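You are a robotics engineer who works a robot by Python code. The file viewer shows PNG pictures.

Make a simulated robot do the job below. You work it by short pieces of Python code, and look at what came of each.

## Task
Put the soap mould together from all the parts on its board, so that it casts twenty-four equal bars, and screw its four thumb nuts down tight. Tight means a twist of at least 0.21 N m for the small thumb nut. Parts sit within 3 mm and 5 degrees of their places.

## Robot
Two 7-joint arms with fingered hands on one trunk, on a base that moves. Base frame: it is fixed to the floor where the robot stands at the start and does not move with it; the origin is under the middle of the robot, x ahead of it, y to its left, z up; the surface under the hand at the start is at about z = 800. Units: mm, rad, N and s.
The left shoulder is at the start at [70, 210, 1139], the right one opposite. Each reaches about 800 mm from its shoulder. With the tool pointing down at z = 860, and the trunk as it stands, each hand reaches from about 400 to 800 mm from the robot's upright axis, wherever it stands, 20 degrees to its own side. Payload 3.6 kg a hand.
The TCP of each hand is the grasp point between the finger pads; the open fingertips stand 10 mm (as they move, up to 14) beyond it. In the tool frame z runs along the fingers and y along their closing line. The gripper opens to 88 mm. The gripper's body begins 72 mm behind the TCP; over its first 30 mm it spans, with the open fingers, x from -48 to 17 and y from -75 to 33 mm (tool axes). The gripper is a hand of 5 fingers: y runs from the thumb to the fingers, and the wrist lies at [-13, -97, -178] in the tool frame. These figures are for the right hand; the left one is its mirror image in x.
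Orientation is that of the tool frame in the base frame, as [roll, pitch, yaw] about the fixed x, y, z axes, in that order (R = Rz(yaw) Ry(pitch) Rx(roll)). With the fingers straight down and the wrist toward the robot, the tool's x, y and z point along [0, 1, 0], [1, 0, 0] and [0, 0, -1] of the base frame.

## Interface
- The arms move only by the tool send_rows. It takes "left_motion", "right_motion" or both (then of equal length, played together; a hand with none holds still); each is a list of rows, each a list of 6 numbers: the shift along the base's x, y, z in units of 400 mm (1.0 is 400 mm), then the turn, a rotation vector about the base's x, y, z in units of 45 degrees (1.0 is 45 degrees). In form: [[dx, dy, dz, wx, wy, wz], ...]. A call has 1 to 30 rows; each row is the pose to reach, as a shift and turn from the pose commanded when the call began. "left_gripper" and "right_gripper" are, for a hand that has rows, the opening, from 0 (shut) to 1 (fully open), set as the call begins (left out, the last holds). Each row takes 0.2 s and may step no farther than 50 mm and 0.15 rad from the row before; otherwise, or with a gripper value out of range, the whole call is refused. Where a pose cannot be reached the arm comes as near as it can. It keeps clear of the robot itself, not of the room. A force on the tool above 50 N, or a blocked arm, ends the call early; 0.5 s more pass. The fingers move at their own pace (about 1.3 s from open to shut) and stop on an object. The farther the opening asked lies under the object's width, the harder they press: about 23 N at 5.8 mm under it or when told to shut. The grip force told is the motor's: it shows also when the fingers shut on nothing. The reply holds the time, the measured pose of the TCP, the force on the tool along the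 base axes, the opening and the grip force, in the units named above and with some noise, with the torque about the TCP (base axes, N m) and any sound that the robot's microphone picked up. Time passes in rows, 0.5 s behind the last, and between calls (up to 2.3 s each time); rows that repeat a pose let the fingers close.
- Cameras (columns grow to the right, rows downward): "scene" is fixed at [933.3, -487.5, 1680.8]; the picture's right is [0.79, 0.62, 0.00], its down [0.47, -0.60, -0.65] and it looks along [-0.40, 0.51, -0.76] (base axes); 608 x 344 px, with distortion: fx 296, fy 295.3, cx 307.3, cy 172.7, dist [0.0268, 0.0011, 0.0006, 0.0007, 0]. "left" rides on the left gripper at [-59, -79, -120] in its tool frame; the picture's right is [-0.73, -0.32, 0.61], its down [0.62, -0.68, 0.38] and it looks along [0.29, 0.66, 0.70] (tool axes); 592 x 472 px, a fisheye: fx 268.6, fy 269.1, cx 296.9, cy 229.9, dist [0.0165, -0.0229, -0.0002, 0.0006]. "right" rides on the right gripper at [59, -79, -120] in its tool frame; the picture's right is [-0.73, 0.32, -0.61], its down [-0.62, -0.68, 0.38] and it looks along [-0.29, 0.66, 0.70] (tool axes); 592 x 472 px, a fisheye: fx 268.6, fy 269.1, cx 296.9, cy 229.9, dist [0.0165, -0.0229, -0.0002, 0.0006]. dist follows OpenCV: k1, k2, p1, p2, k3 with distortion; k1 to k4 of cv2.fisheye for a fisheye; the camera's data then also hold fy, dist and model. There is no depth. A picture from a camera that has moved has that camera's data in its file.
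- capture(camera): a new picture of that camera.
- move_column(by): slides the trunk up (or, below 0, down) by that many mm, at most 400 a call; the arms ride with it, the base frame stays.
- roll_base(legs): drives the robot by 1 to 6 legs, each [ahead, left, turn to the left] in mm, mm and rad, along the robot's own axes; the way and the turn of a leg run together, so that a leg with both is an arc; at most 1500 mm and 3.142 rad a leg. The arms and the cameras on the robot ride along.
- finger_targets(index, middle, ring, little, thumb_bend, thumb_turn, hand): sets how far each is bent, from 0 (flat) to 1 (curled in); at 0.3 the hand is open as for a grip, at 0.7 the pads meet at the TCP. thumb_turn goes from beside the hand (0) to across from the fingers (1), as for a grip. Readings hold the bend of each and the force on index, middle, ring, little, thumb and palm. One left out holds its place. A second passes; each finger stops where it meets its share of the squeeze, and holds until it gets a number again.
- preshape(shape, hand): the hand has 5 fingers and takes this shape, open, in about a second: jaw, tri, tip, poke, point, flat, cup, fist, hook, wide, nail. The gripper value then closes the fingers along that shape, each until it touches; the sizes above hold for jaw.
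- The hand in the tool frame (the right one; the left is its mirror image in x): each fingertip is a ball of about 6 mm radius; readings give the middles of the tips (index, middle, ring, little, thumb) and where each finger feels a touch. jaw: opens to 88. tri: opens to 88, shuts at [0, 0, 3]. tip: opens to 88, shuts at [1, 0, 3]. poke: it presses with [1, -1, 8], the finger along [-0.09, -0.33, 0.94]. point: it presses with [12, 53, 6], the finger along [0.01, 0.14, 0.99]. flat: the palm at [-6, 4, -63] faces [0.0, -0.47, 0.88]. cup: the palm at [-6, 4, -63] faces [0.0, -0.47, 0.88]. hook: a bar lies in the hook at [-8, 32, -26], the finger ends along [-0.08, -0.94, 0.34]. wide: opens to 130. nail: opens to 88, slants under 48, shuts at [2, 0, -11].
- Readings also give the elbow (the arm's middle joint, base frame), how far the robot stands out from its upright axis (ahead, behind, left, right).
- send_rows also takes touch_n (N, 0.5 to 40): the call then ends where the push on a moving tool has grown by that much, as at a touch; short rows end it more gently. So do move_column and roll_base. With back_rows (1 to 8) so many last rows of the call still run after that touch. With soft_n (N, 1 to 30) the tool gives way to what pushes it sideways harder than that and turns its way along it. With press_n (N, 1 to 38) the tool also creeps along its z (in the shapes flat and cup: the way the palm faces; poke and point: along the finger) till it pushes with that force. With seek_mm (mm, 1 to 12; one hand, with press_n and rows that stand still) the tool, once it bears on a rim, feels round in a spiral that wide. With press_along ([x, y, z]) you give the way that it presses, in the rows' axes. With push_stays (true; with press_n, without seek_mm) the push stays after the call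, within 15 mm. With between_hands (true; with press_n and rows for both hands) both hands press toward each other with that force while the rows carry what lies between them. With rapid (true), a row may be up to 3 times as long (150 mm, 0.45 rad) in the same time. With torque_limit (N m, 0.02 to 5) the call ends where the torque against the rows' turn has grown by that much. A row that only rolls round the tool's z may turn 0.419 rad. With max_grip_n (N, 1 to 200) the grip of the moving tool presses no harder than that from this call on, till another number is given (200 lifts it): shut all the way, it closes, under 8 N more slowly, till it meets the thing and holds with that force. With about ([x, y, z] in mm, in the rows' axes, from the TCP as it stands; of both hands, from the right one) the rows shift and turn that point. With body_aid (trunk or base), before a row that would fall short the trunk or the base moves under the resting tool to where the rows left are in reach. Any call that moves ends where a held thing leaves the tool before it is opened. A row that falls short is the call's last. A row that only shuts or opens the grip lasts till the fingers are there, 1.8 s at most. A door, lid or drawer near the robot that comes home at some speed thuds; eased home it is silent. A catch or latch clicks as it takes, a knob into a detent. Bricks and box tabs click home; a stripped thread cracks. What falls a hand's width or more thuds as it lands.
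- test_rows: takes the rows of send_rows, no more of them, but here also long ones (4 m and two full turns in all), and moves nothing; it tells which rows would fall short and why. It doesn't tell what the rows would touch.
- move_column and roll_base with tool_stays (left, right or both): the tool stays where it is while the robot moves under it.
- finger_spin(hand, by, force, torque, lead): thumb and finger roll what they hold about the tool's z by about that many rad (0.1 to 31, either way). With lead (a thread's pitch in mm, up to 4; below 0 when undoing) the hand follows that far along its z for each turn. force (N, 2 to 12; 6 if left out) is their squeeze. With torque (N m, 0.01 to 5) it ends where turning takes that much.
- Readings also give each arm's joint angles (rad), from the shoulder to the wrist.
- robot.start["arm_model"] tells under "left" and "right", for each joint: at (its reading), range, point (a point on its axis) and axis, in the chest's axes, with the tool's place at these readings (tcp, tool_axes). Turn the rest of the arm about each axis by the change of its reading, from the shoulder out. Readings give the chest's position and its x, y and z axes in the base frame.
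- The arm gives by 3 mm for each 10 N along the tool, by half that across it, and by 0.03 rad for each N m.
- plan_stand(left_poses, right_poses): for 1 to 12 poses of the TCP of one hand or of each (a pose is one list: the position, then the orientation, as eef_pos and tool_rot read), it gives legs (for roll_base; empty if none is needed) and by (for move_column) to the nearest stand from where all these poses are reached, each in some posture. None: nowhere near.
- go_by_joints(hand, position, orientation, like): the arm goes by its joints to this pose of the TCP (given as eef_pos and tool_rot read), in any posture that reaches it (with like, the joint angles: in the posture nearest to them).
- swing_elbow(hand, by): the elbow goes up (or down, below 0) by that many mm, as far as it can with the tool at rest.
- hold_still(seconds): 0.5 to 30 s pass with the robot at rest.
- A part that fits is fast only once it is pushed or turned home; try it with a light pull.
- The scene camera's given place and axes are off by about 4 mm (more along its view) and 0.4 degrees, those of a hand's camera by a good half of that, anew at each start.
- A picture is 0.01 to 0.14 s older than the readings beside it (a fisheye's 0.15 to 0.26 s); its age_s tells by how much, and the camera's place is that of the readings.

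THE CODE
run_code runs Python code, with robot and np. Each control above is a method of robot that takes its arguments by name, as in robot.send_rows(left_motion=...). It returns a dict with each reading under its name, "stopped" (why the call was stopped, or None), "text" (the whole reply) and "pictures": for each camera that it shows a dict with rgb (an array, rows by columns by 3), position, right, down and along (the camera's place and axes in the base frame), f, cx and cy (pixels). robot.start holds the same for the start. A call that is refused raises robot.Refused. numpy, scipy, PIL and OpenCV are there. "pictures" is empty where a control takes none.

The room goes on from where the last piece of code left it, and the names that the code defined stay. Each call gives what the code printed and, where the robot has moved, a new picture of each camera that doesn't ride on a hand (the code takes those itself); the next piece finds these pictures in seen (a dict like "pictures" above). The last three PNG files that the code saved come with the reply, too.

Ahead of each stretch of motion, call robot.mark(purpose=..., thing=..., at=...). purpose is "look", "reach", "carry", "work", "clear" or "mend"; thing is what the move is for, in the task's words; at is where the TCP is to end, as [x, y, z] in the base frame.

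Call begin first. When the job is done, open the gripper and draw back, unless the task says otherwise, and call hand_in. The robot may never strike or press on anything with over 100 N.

Request:
begin()

```text
The code runs in /workdir/runs/start0.
time_s: 0.0
left_eef_pos: [497.7, 274.5, 1089.4]
left_tool_rot: [-3.141, -0.002, 1.572]
left_force: [0.4, -0.2, 0.5]
left_wrist_torque: [0.0, -0.05, 0.0]
left_width: 87.7
left_finger_force: 0.0
left_shape: jaw
left_bend: [0.3, 0.3, 0.3, 0.3, 0.3, 0.97]
left_finger forces: [0.1, 0.0, 0.1, 0.0, 0.0, 0.0]
left_fingertips: [[-4.6, 48.8, 2.2], [8.6, 49.7, 2.8], [23.2, 50.0, 0.1], [35.7, 48.3, -16.1], [0.5, -50.5, 1.0]]
left_joint angles: [-0.37, 2.178, 0.534, 2.047, 1.609, -0.935, 0.909]
left_elbow: [159.1, 456.9, 1305.0]
right_eef_pos: [512.7, -134.2, 1042.8]
right_tool_rot: [-3.14, 0.0, 1.571]
right_force: [-0.8, 0.7, 0.0]
right_wrist_torque: [0.0, -0.02, 0.0]
right_width: 87.6
right_finger_force: 0.0
right_shape: jaw
right_bend: [0.3, 0.3, 0.3, 0.3, 0.3, 0.97]
right_finger forces: [0.0, 0.0, 0.0, 0.0, 0.1, 0.0]
right_fingertips: [[4.1, 49.1, 1.5], [-8.7, 49.8, 2.7], [-22.5, 50.5, 0.3], [-36.0, 47.9, -15.9], [0.0, -49.9, 0.6]]
right_joint angles: [1.871, 0.813, -1.641, 2.063, 1.204, -1.405, 1.288]
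right_elbow: [291.9, -411.4, 1207.3]
trunk travel left (down, up): [-675.0, 265.0]
robot x, y, heading: [2.6, 0.0, -0.002]
stands out: [575.0, 267.0, 533.0, 476.0]
chest position: [3.4, 0.7, 1138.6]
chest axes: [[1.0, 0.0, -0.0025], [0.0, 1.0, -0.0004], [0.0025, 0.0004, 1.0]]
at 0 s; pictures: scene
```

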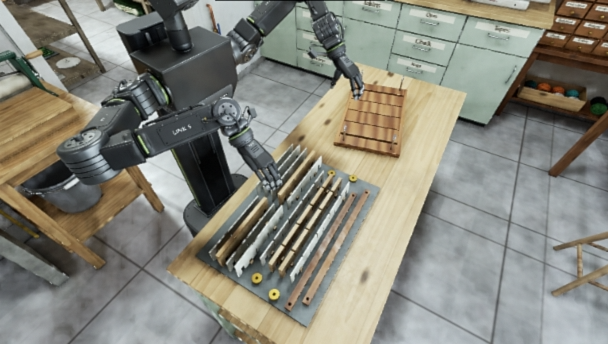

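```python
from PIL import Image
import cv2, json
print(robot.start.keys())
def save(p,name,scale=1,box=None):
    im=Image.fromarray(np.asarray(p['rgb']).astype(np.uint8))
    if box: im=im.crop(box)
    if scale!=1: im=im.resize((int(im.width*scale),int(im.height*scale)),Image.LANCZOS)
    im.save(name)
P={}
for c in ['scene','left','right']:
    r=robot.capture(camera=c)
    P[c]=r['pictures'][c]
    print({k:v for k,v in P[c].items() if k!='rgb'})
save(P['scene'],'s.png',4,(170,60,480,344))
save(P['left'],'l.png',2)
save(P['right'],'r.png',2)
print(robot.start['arm_model'])
print(robot.start['text'])
```

```text
dict_keys(['stopped', 'text', 'time_s', 'left_eef_pos', 'left_tool_rot', 'left_force', 'left_wrist_torque', 'left_width', 'left_finger_force', 'left_shape', 'left_bend', 'left_finger forces', 'left_fingertips', 'left_joint angles', 'left_elbow', 'right_eef_pos', 'right_tool_rot', 'right_force', 'right_wrist_torque', 'right_width', 'right_finger_force', 'right_shape', 'right_bend', 'right_finger forces', 'right_fingertips', 'right_joint angles', 'right_elbow', 'trunk travel left (down, up)', 'robot x, y, heading', 'stands out', 'chest position', 'chest axes', 'pictures', 'arm_model'])
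{'position': array([ 933.3, -487.5, 1680.8]), 'right': array([0.788 , 0.6157, 0.    ]), 'down': array([ 0.467 , -0.5977, -0.6516]), 'along': array([-0.4012,  0.5135, -0.7585]), 'f': 296.0, 'cx': 307.3, 'cy': 172.7, 'fy': 295.3, 'dist': array([0.0268, 0.0011, 0.0006, 0.0007, 0.    ]), 'model': 'radial', 'age_s': 0.094}
{'position': array([ 419.1,  215.6, 1209.8]), 'right': array([-0.3225, -0.7259, -0.6075]), 'down': array([-0.6816,  0.6235, -0.3831]), 'along': array([ 0.6568,  0.2906, -0.6958]), 'f': 268.6, 'cx': 296.9, 'cy': 229.9, 'fy': 269.1, 'dist': array([ 0.0165, -0.0229, -0.0002,  0.0006]), 'model': 'fisheye', 'age_s': 0.163}
{'position': array([ 432.9,  -74.2, 1163.8]), 'right': array([ 0.323 , -0.7267,  0.6063]), 'down': array([-0.6818, -0.623 , -0.3835]), 'along': array([ 0.6563, -0.2895, -0.6967]), 'f': 268.6, 'cx': 296.9, 'cy': 229.9, 'fy': 269.1, 'dist': array([ 0.0165, -0.0229, -0.0002,  0.0006]), 'model': 'fisheye', 'age_s': 0.177}
{'left': {'at': [-0.37018, 2.17747, 0.53407, 2.04762, 1.60902, -0.93619, 0.90862], 'range': [[-1.15192, 2.96706], [-0.40143, 2.56563], [-2.56563, 2.56563], [0.03491, 2.51327], [-2.86234, 2.86234], [-1.41372, 1.41372], [-3.00197, 3.00197]], 'point': [[67.1, 141.9, 0.4], [67.1, 209.8, 0.4], [86.0, 285.4, 49.4], [157.7, 453.3, 166.1], [246.0, 411.6, 164.9], [395.1, 285.8, 130.7], [428.4, 285.9, 86.9]], 'axis': [[0.0, -1.0, -0.0004], [0.9332, 0.0001, -0.3594], [-0.2049, -0.8213, -0.5324], [0.2209, 0.4911, -0.8426], [-0.7532, 0.6348, 0.1725], [-0.6276, -0.6148, -0.4776], [-0.6052, -0.0006, 0.796]], 'slides': [False, False, False, False, False, False, False], 'tcp': [492.8, 273.4, -46.7], 'tool_axes': [[-0.0003, 1.0, 0.0005], [1.0, 0.0003, 0.0043], [0.0043, 0.0005, -1.0]]}, 'right': {'at': [1.87117, 0.81367, -1.64043, 2.06228, 1.20463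, -1.40516, 1.28788], 'range': [[-1.15192, 2.96706], [-0.40143, 2.56563], [-2.56563, 2.56563], [0.03491, 2.51327], [-2.86234, 2.86234], [-1.41372, 1.41372], [-3.00197, 3.00197]], 'point': [[67.1, -142.8, 0.3], [67.1, -210.7, 0.2], [127.5, -277.6, 19.1], [289.0, -413.8, 67.4], [345.4, -334.8, 78.0], [408.5, -147.2, 85.1], [441.8, -147.2, 41.3]], 'axis': [[0.0, -1.0, -0.0004], [0.2982, 0.0004, -0.9545], [0.6556, -0.7268, 0.2046], [-0.2492, 0.0475, 0.9673], [0.319, 0.9471, 0.0357], [0.7646, -0.2795, 0.5808], [0.605, 0.0003, -0.7962]], 'slides': [False, False, False, False, False, False, False], 'tcp': [506.1, -134.5, -92.4], 'tool_axes': [[0.0001, 1.0, 0.0005], [1.0, -0.0001, 0.004], [0.004, 0.0005, -1.0]]}}
time_s: 0.0
left_eef_pos: [497.7, 274.5, 1089.4]
left_tool_rot: [-3.141, -0.002, 1.572]
left_force: [0.4, -0.2, 0.5]
left_wrist_torque: [0.0, -0.05, 0.0]
left_width: 87.7
left_finger_force: 0.0
left_shape: jaw
left_bend: [0.3, 0.3, 0.3, 0.3, 0.3, 0.97]
left_finger forces: [0.1, 0.0, 0.1, 0.0, 0.0, 0.0]
left_fingertips: [[-4.6, 48.8, 2.2], [8.6, 49.7, 2.8], [23.2, 50.0, 0.1], [35.7, 48.3, -16.1], [0.5, -50.5, 1.0]]
left_joint angles: [-0.37, 2.178, 0.534, 2.047, 1.609, -0.935, 0.909]
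left_elbow: [159.1, 456.9, 1305.0]
right_eef_pos: [512.7, -134.2, 1042.8]
right_tool_rot: [-3.14, 0.0, 1.571]
right_force: [-0.8, 0.7, 0.0]
right_wrist_torque: [0.0, -0.02, 0.0]
right_width: 87.6
right_finger_force: 0.0
right_shape: jaw
right_bend: [0.3, 0.3, 0.3, 0.3, 0.3, 0.97]
right_finger forces: [0.0, 0.0, 0.0, 0.0, 0.1, 0.0]
right_fingertips: [[4.1, 49.1, 1.5], [-8.7, 49.8, 2.7], [-22.5, 50.5, 0.3], [-36.0, 47.9, -15.9], [0.0, -49.9, 0.6]]
right_joint angles: [1.871, 0.813, -1.641, 2.063, 1.204, -1.405, 1.288]
right_elbow: [291.9, -411.4, 1207.3]
trunk travel left (down, up): [-675.0, 265.0]
robot x, y, heading: [2.6, 0.0, -0.002]
stands out: [575.0, 267.0, 533.0, 476.0]
chest position: [3.4, 0.7, 1138.6]
chest axes: [[1.0, 0.0, -0.0025], [0.0, 1.0, -0.0004], [0.0025, 0.0004, 1.0]]
at 0 s; pictures: s.png, l.png, r.png
```

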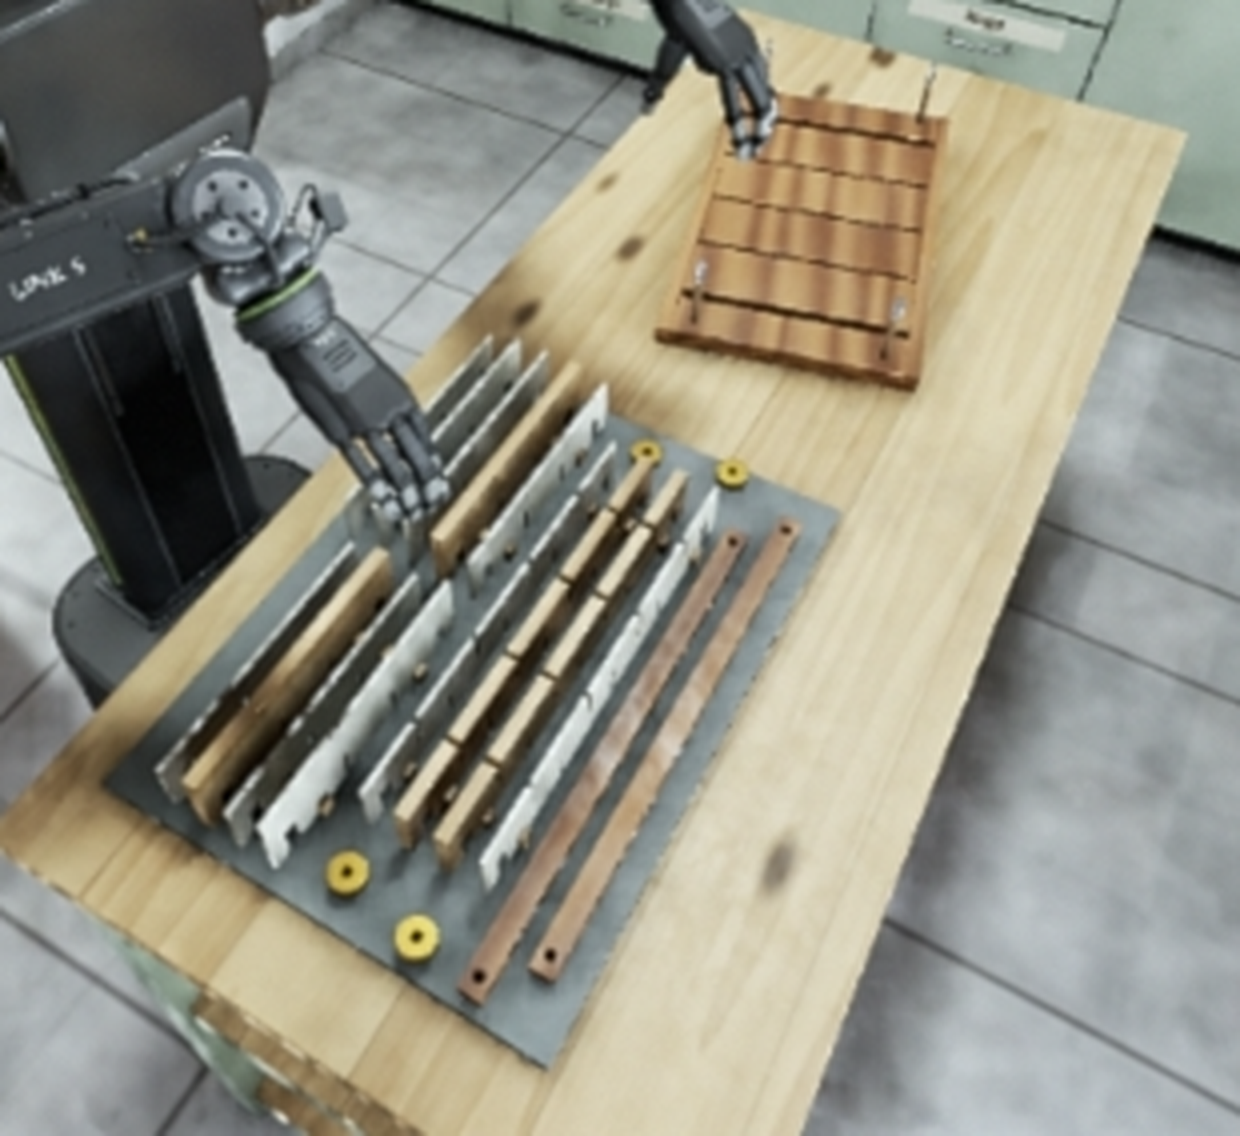

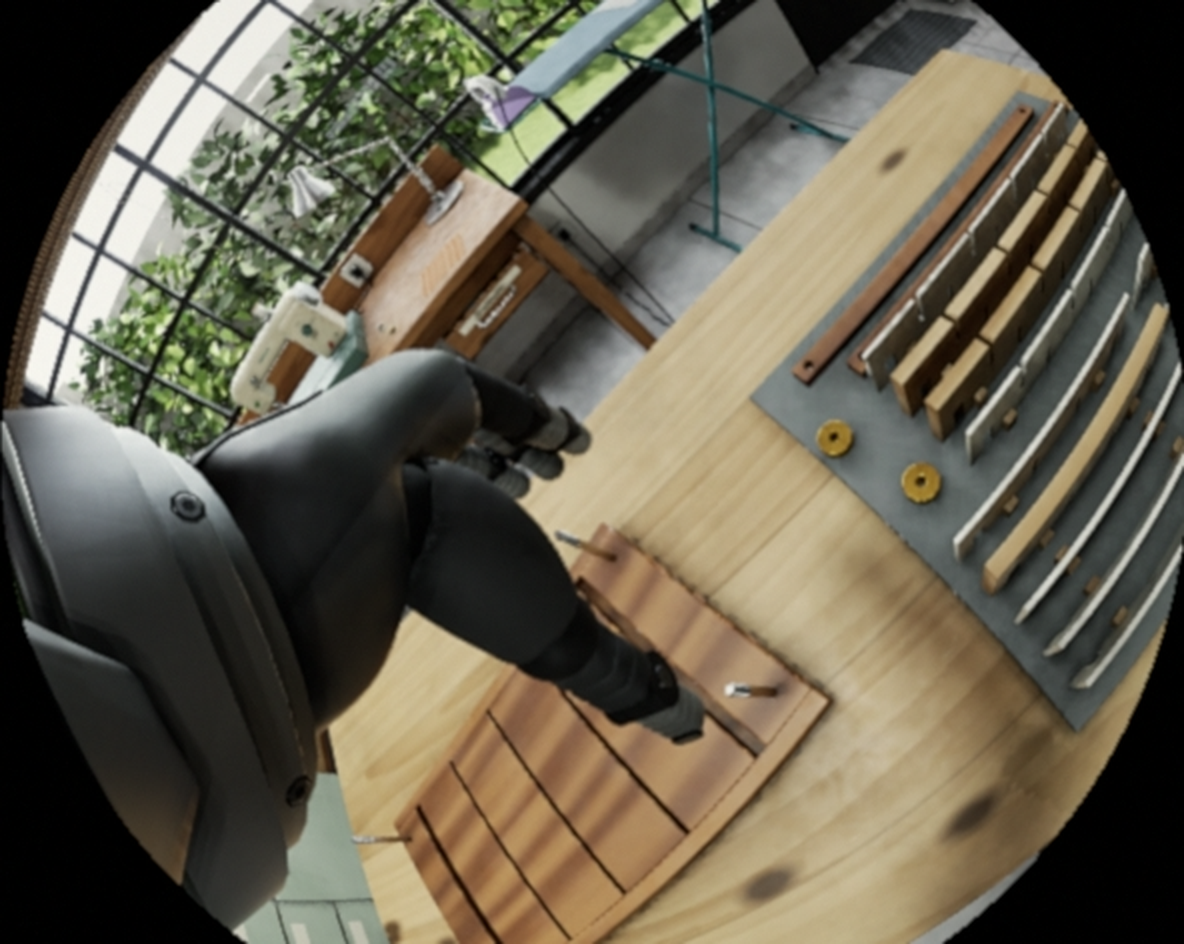

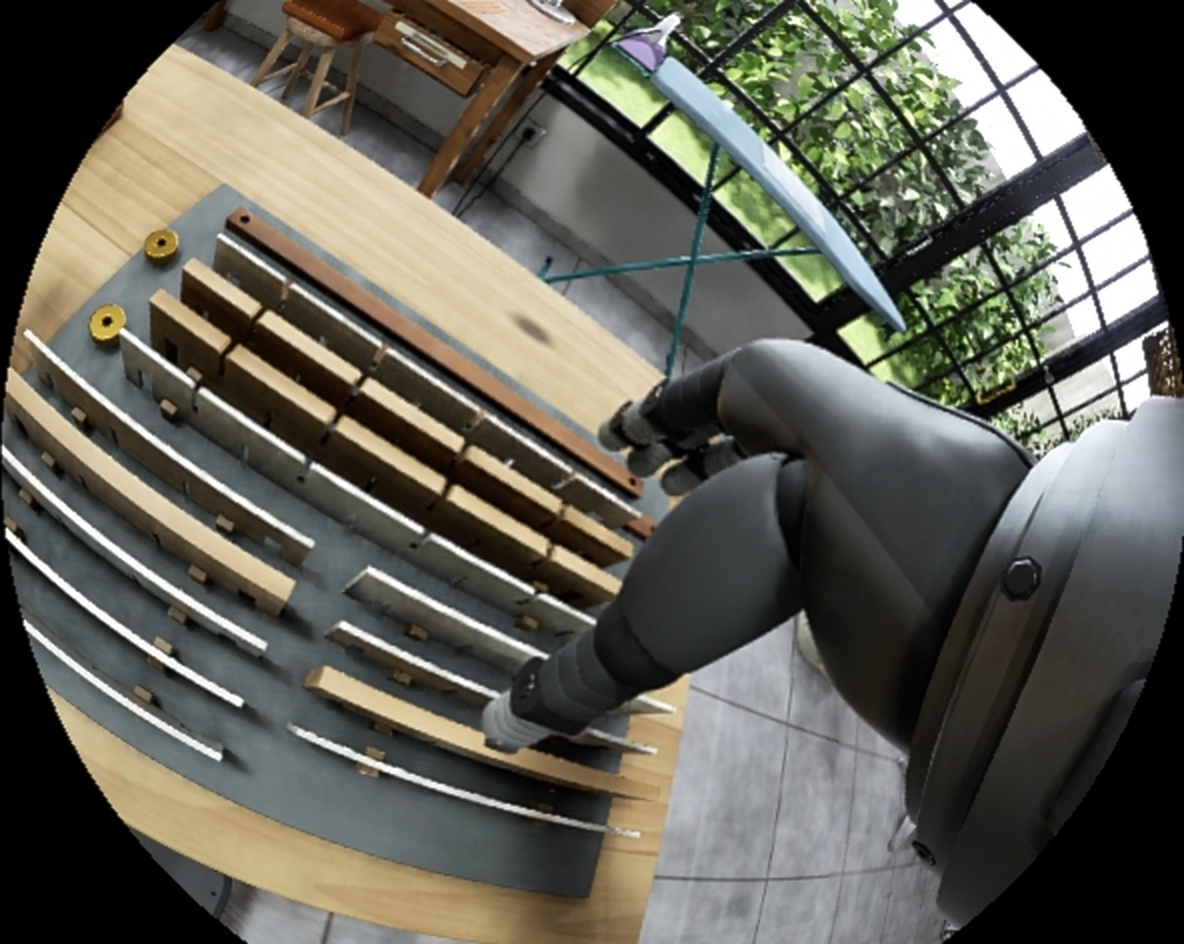

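```python
from scipy.spatial.transform import Rotation as Rot
from PIL import ImageDraw
def cap(c,n=6):
    ps=[robot.capture(camera=c)['pictures'][c] for i in range(n)]
    p=dict(ps[-1]); p['rgb']=np.mean([np.asarray(q['rgb'],float) for q in ps],0)
    for k in ['position','right','down','along']:
        p[k]=np.mean([np.asarray(q[k],float) for q in ps],0)
    return p
def camR(p):
    R=np.array([p['right'],p['down'],p['along']],float)
    u,s,vt=np.linalg.svd(R); return u@vt
def proj(p,X):
    X=np.asarray(X,float); sh=X.shape[:-1]
    Y=(X.reshape(-1,3)-p['position'])@camR(p).T
    d=p['dist']
    if p['model']=='fisheye':
        r=np.hypot(Y[:,0],Y[:,1])+1e-9; th=np.arctan2(r,Y[:,2])
        td=th*(1+d[0]*th**2+d[1]*th**4+d[2]*th**6+d[3]*th**8)
        x=Y[:,0]/r*td;y=Y[:,1]/r*td
        x[th>1.5]=1e3
    else:
        a=Y[:,0]/Y[:,2];b=Y[:,1]/Y[:,2];r2=a*a+b*b
        k=1+d[0]*r2+d[1]*r2**2+d[4]*r2**3
        x=a*k+2*d[2]*a*b+d[3]*(r2+2*a*a); y=b*k+d[2]*(r2+2*b*b)+2*d[3]*a*b
    return np.stack([p['f']*x+p['cx'],p['fy']*y+p['cy']],-1).reshape(sh+(2,))
def ray(p,uv):
    x=(uv[0]-p['cx'])/p['f'];y=(uv[1]-p['cy'])/p['fy'];d=p['dist']
    if p['model']=='fisheye':
        td=np.hypot(x,y)+1e-12;th=td
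        for i in range(30): th=td/(1+d[0]*th**2+d[1]*th**4+d[2]*th**6+d[3]*th**8)
        v=np.array([x/td*np.sin(th),y/td*np.sin(th),np.cos(th)])
    else:
        a,b=x,y
        for i in range(30):
            r2=a*a+b*b;k=1+d[0]*r2+d[1]*r2**2+d[4]*r2**3
            a=(x-2*d[2]*a*b-d[3]*(r2+2*a*a))/k;b=(y-d[2]*(r2+2*b*b)-2*d[3]*a*b)/k
        v=np.array([a,b,1]);v/=np.linalg.norm(v)
    return camR(p).T@v
def onz(p,uv,z):
    v=ray(p,uv);return p['position']+v*(z-p['position'][2])/v[2]
def tri(obs):
    A=np.zeros((3,3));b=np.zeros(3)
    for p,uv in obs:
        v=ray(p,uv);M=np.eye(3)-np.outer(v,v);A+=M;b+=M@p['position']
    X=np.linalg.solve(A,b)
    return X,[np.round(proj(p,X)-uv,2) for p,uv in obs]
def plane(p,O,U,V,ur,vr,s,name=None,grid=20,gam=1.0):
    # picture of the plane O+u*U+v*V ; u to the right, v up
    us=np.arange(ur[0],ur[1],1/s);vs=np.arange(vr[1],vr[0],-1/s)
    uu,vv=np.meshgrid(us,vs)
    X=np.asarray(O,float)+uu[...,None]*np.asarray(U,float)+vv[...,None]*np.asarray(V,float)
    q=proj(p,X).astype(np.float32)
    im=cv2.remap(np.asarray(p['rgb'],np.float32),q[...,0],q[...,1],cv2.INTER_CUBIC)
    im=(255*(np.clip(im,0,255)/255)**gam).astype(np.uint8)
    I=Image.fromarray(im)
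    if grid:
        D=ImageDraw.Draw(I)
        for u in np.arange(np.ceil(ur[0]/grid)*grid,ur[1],grid):
            x=(u-ur[0])*s;D.line([x,0,x,8],fill=(255,0,0));D.text((x+2,8),'%g'%u,fill=(255,255,0))
            for v in np.arange(np.ceil(vr[0]/grid)*grid,vr[1],grid):
                y=(vr[1]-v)*s;D.ellipse([x-1,y-1,x+1,y+1],fill=(255,0,0))
        for v in np.arange(np.ceil(vr[0]/grid)*grid,vr[1],grid):
            y=(vr[1]-v)*s;D.line([0,y,8,y],fill=(255,0,0));D.text((10,y-5),'%g'%v,fill=(255,255,0))
    if name:I.save(name)
    return I
def top(p,z,xr,yr,s,name=None,grid=20,gam=1.0):
    # x up, y to the left (u=-y)
    return plane(p,[0,0,z],[0,-1,0],[1,0,0],(-yr[1],-yr[0]),xr,s,name,grid,gam)
S0=cap('scene',16);L0=cap('left',10);R0=cap('right',10)
top(S0,800,(250,850),(-500,650),1.4,'a.png',50)
top(R0,850,(280,780),(-450,150),2.4,'b.png',50,0.8)
top(L0,820,(280,780),(-150,600),2,'c.png',50,0.8)
```

```text
at 0 s; pictures: a.png, b.png, c.png
```

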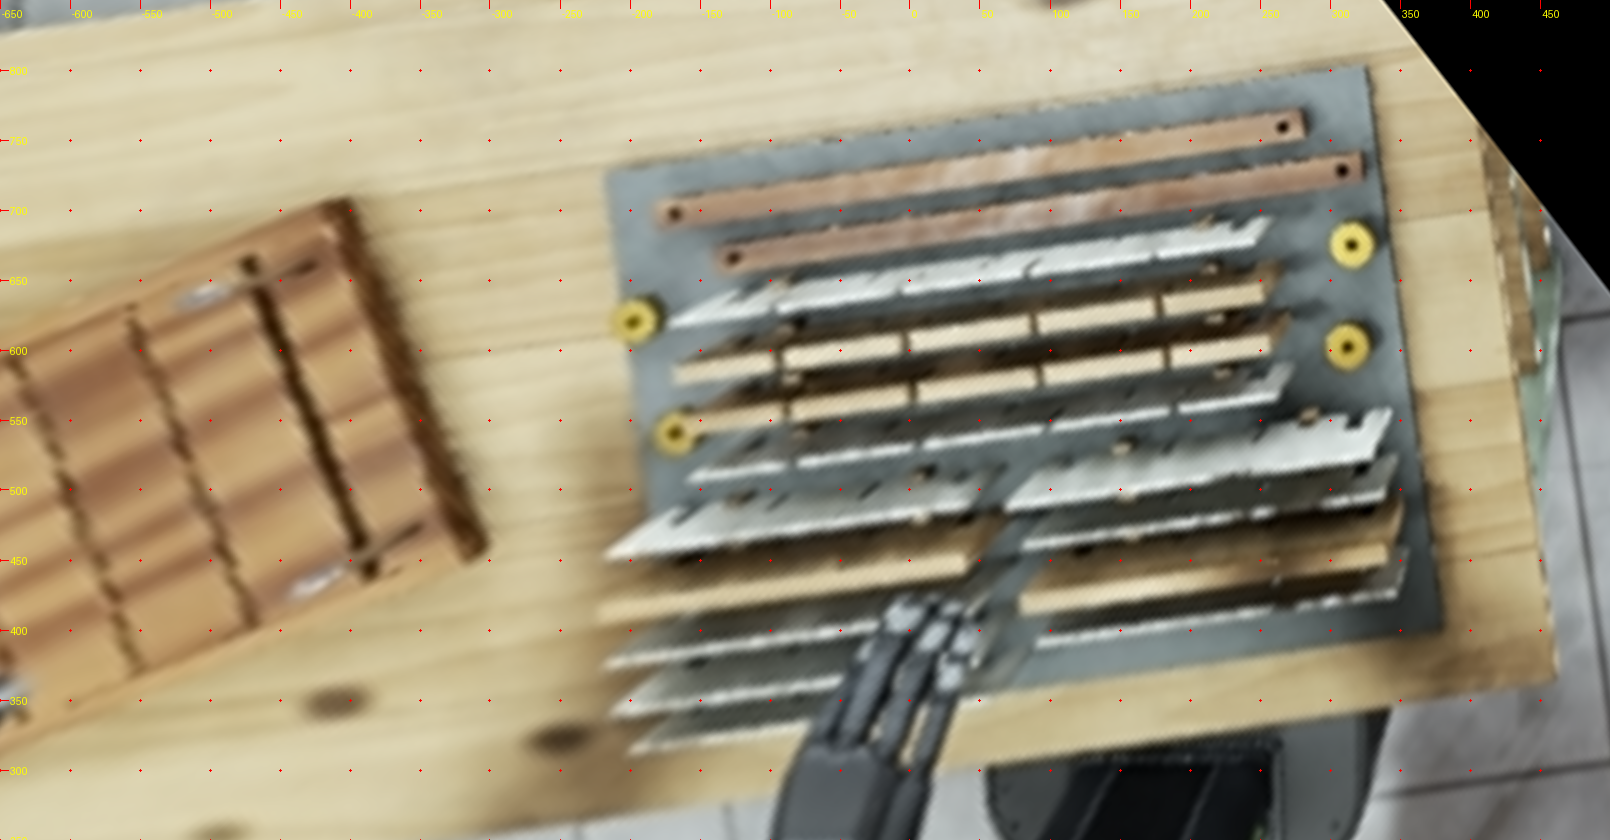

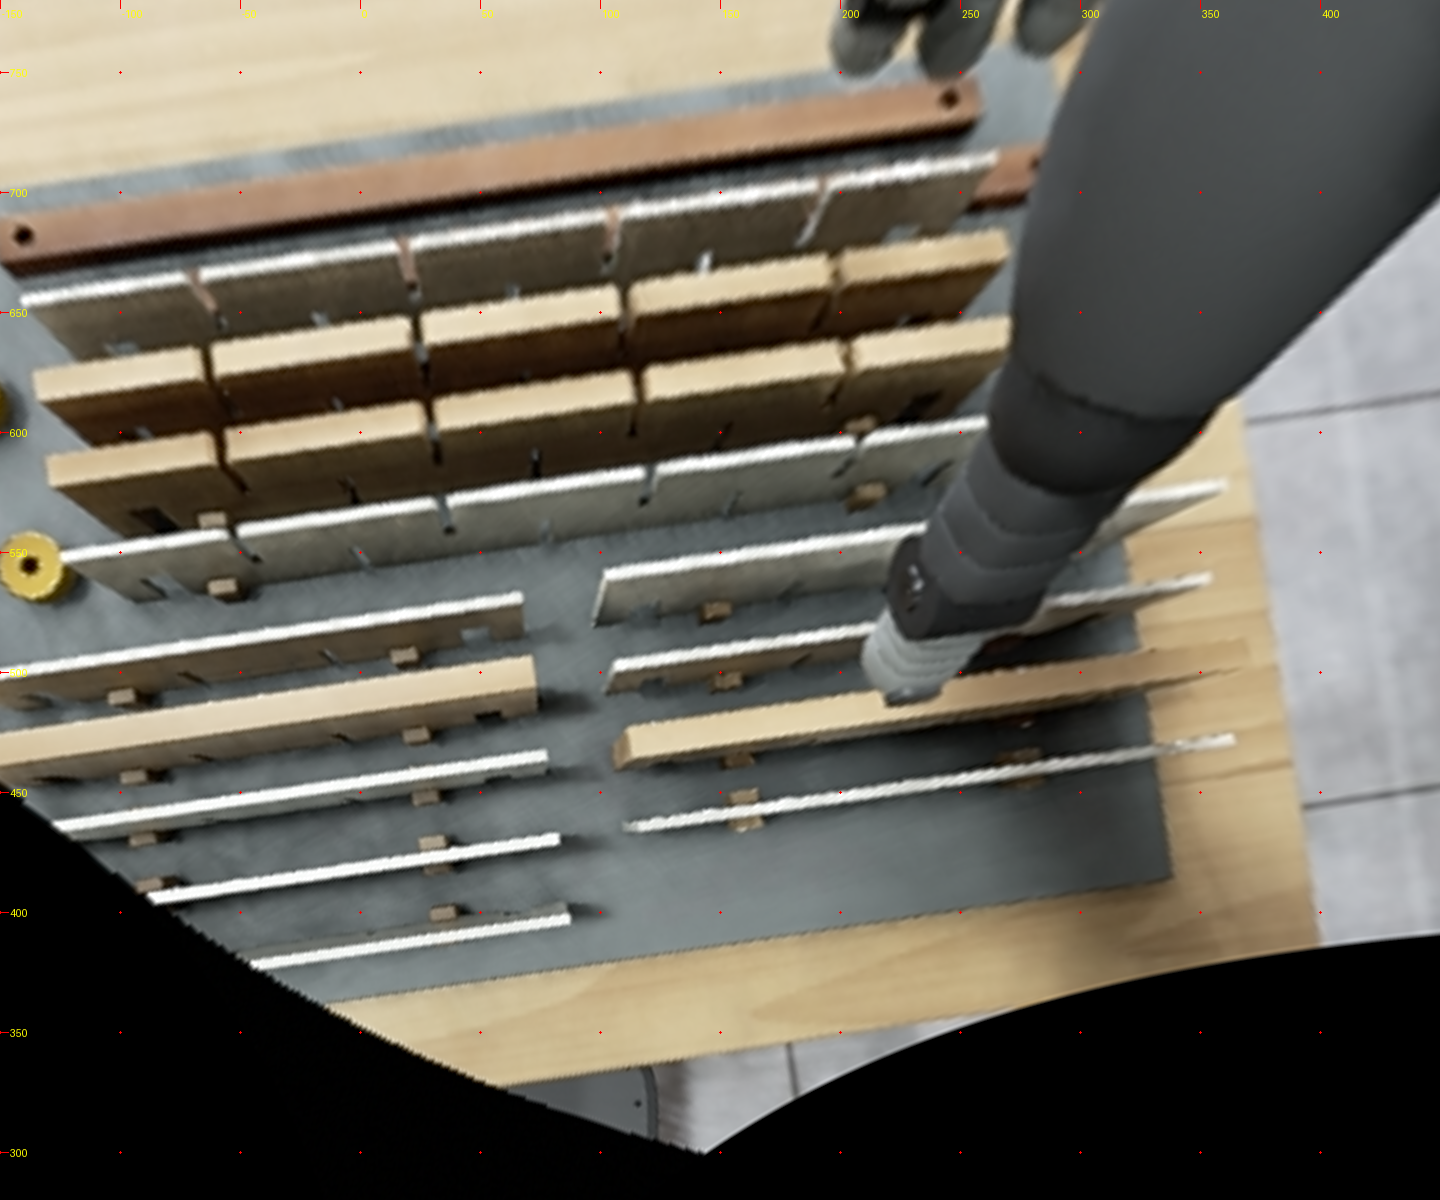

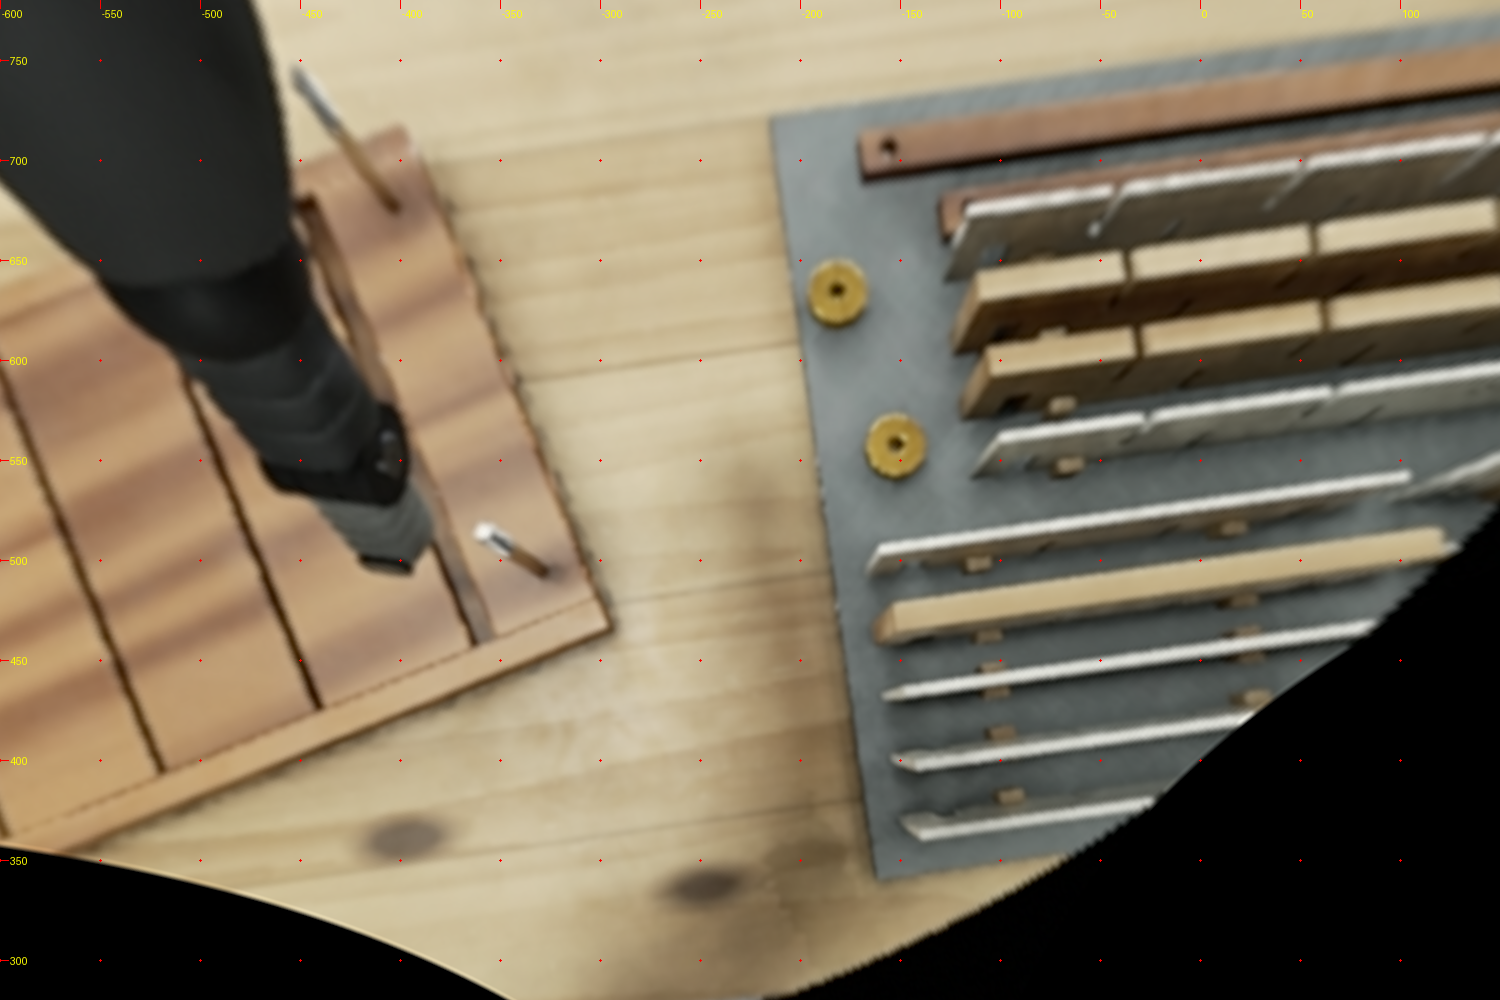

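```python
def crop(p,box,s,name,gam=1.0,grid=20):
    im=np.clip(np.asarray(p['rgb'],np.float32),0,255)
    x0,y0,x1,y1=box
    us=x0+np.arange(int((x1-x0)*s))/s; vs=y0+np.arange(int((y1-y0)*s))/s
    uu,vv=np.meshgrid(us,vs)
    o=cv2.remap(im,uu.astype(np.float32),vv.astype(np.float32),cv2.INTER_CUBIC)
    I=Image.fromarray((255*(np.clip(o,0,255)/255)**gam).astype(np.uint8))
    if grid:
        D=ImageDraw.Draw(I)
        for u in range(int(np.ceil(x0/grid)*grid),int(x1),grid):
            x=(u-x0)*s;D.line([x,0,x,8],fill=(255,0,0));D.text((x+2,8),str(u),fill=(255,255,0))
        for v in range(int(np.ceil(y0/grid)*grid),int(y1),grid):
            y=(v-y0)*s;D.line([0,y,8,y],fill=(255,0,0));D.text((10,y-5),str(v),fill=(255,255,0))
    if name: I.save(name)
    return I
crop(R0,(0,100,200,320),6,'a.png',0.65)
crop(R0,(130,220,350,430),6,'b.png',0.65)
crop(S0,(195,135,385,330),7,'c.png',0.75)
```

```text
at 0 s; pictures: a.png, b.png, c.png
```

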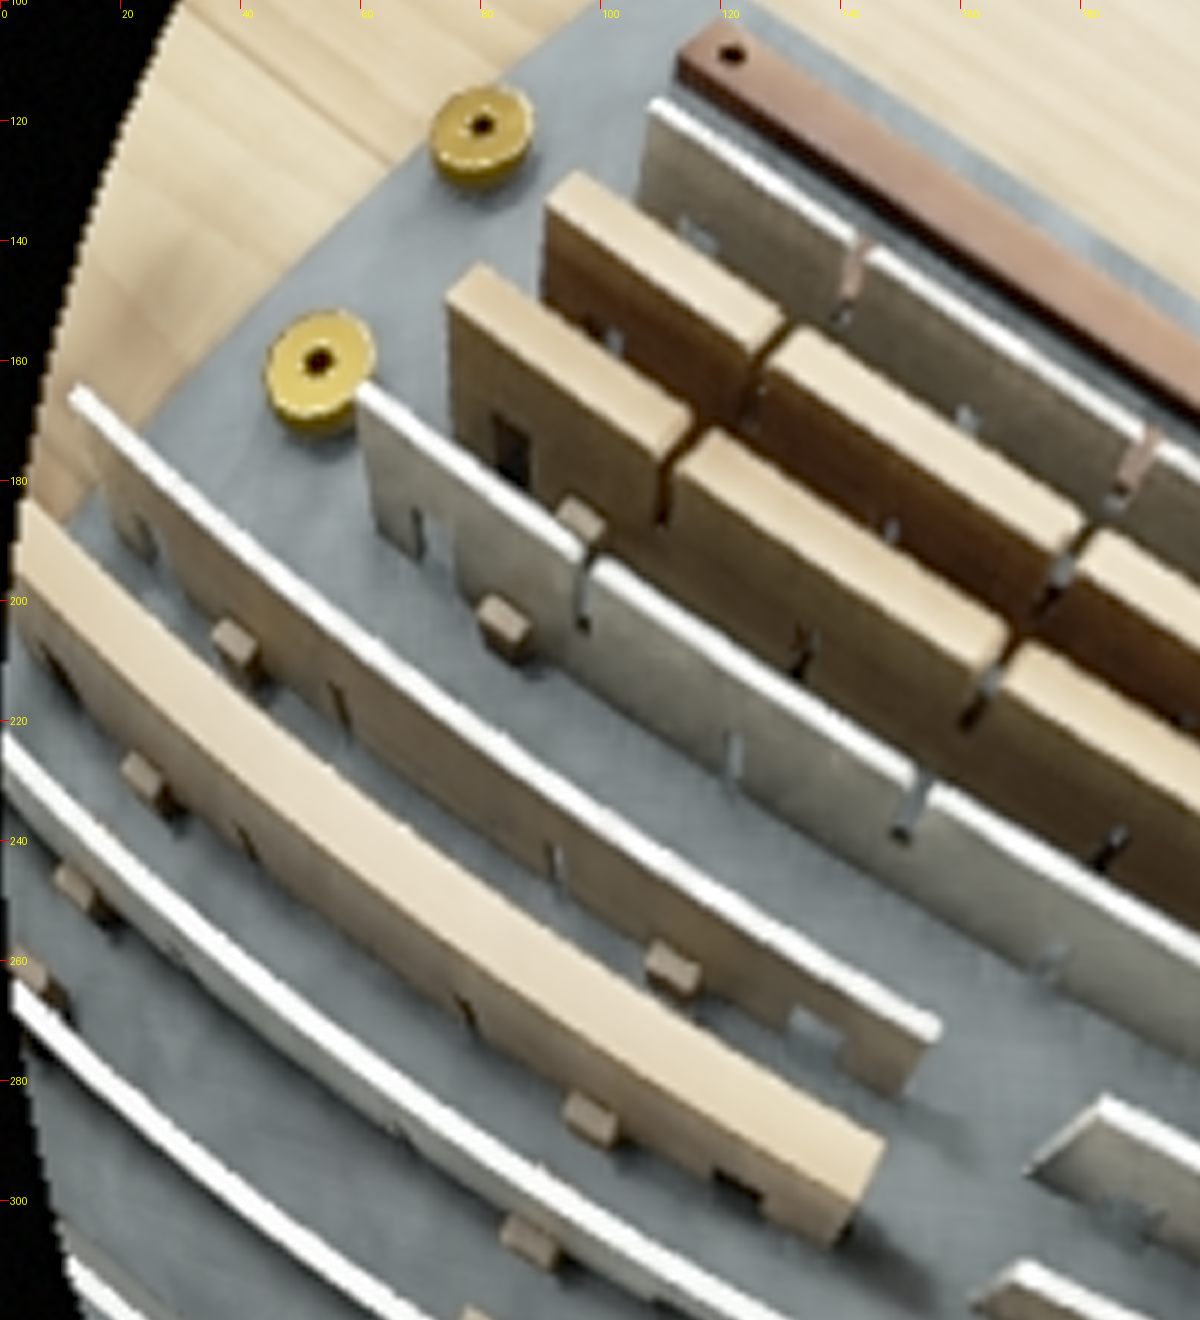

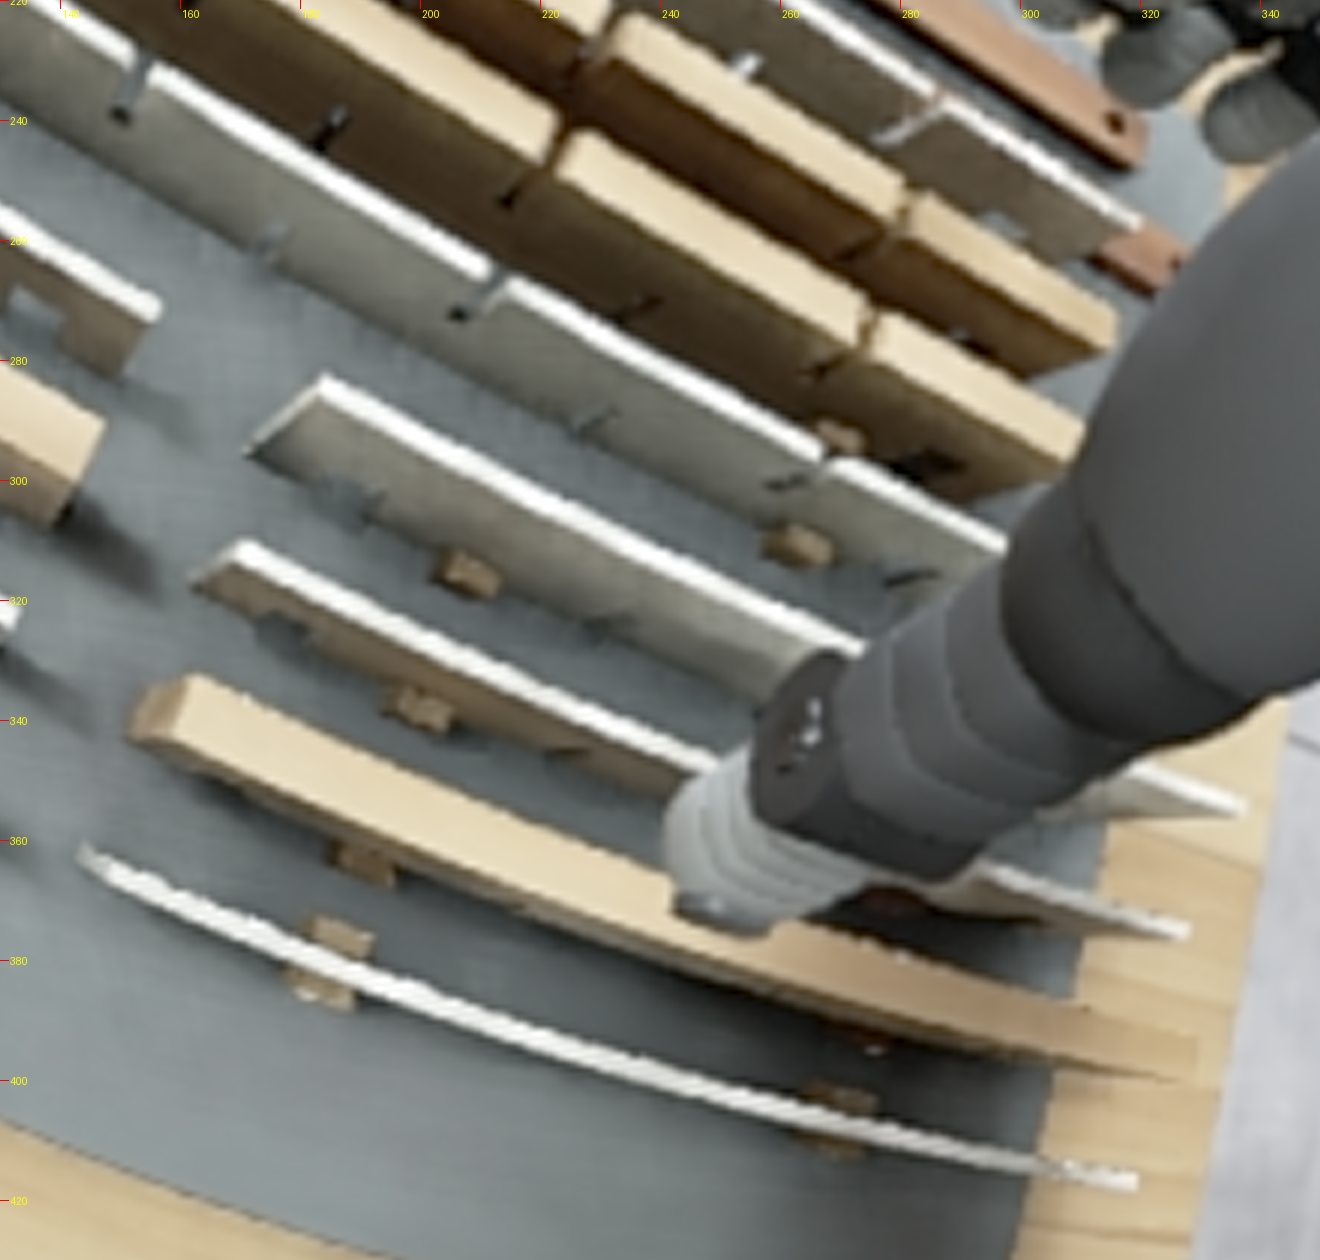

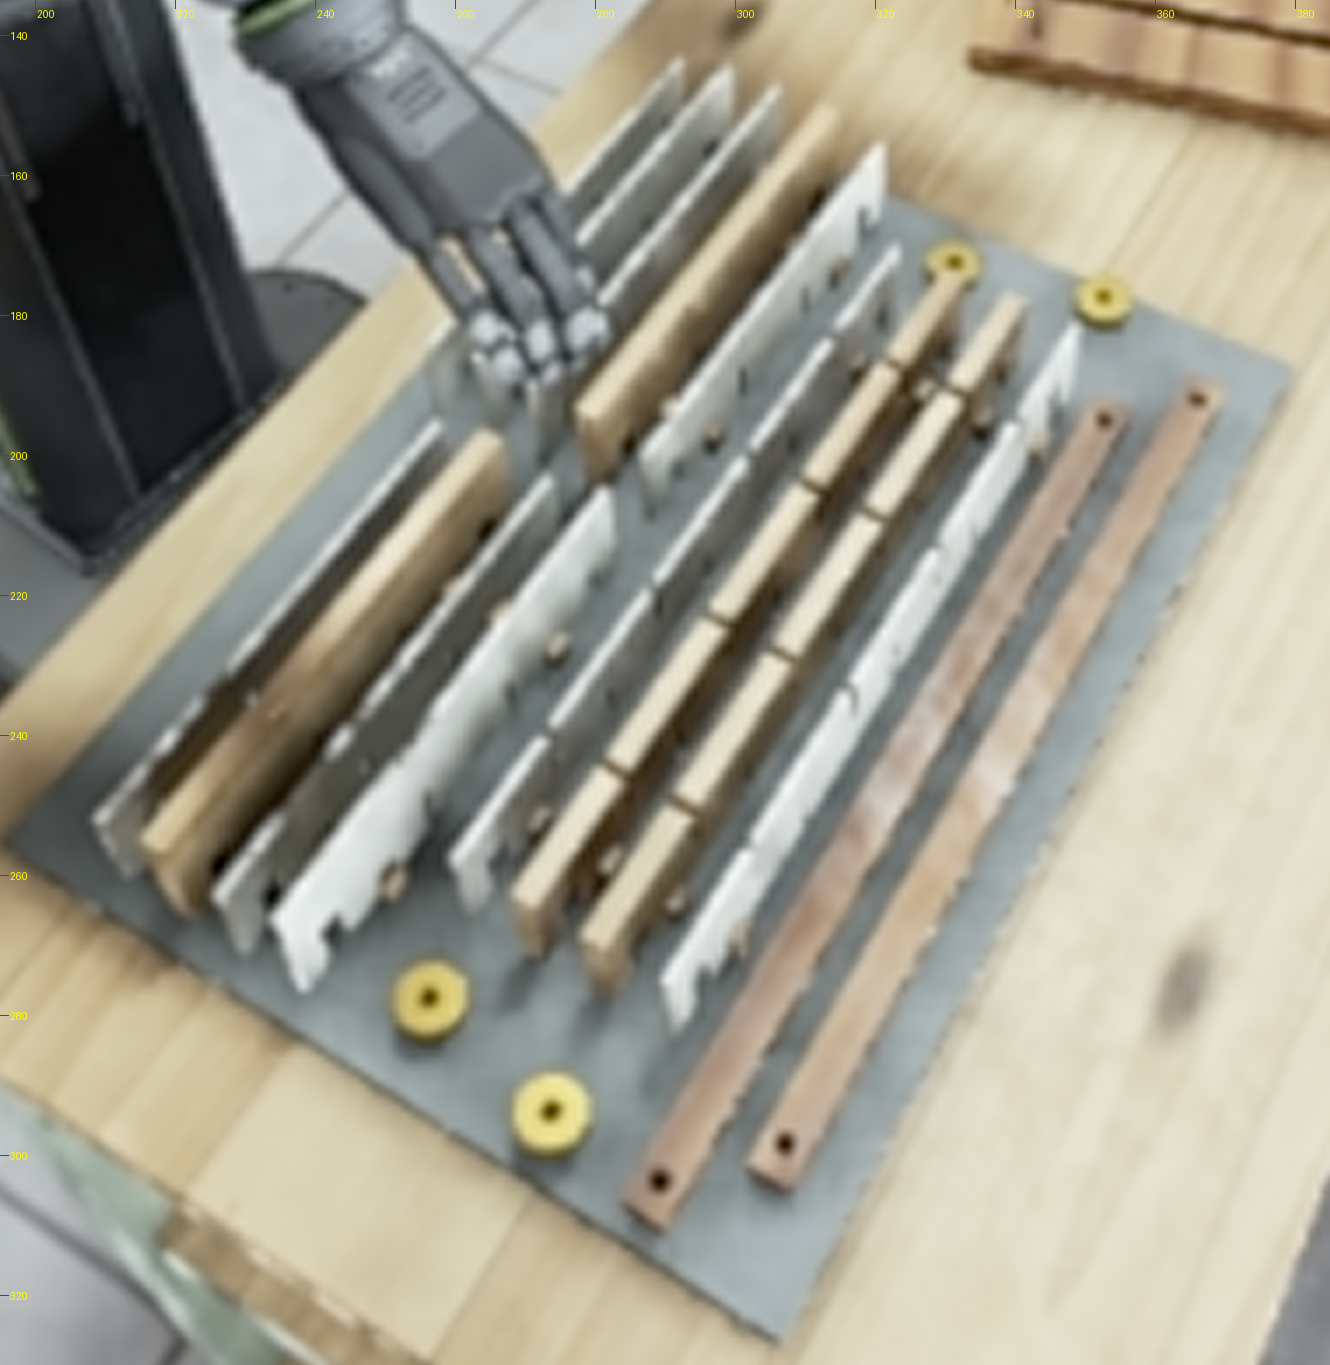

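```python
crop(L0,(370,40,592,260),6,'a.png',0.65)
crop(L0,(165,245,425,472),5.5,'b.png',0.75)
crop(S0,(325,62,415,162),12,'c.png',0.85,10)
```

```text
at 0 s; pictures: a.png, b.png, c.png
```

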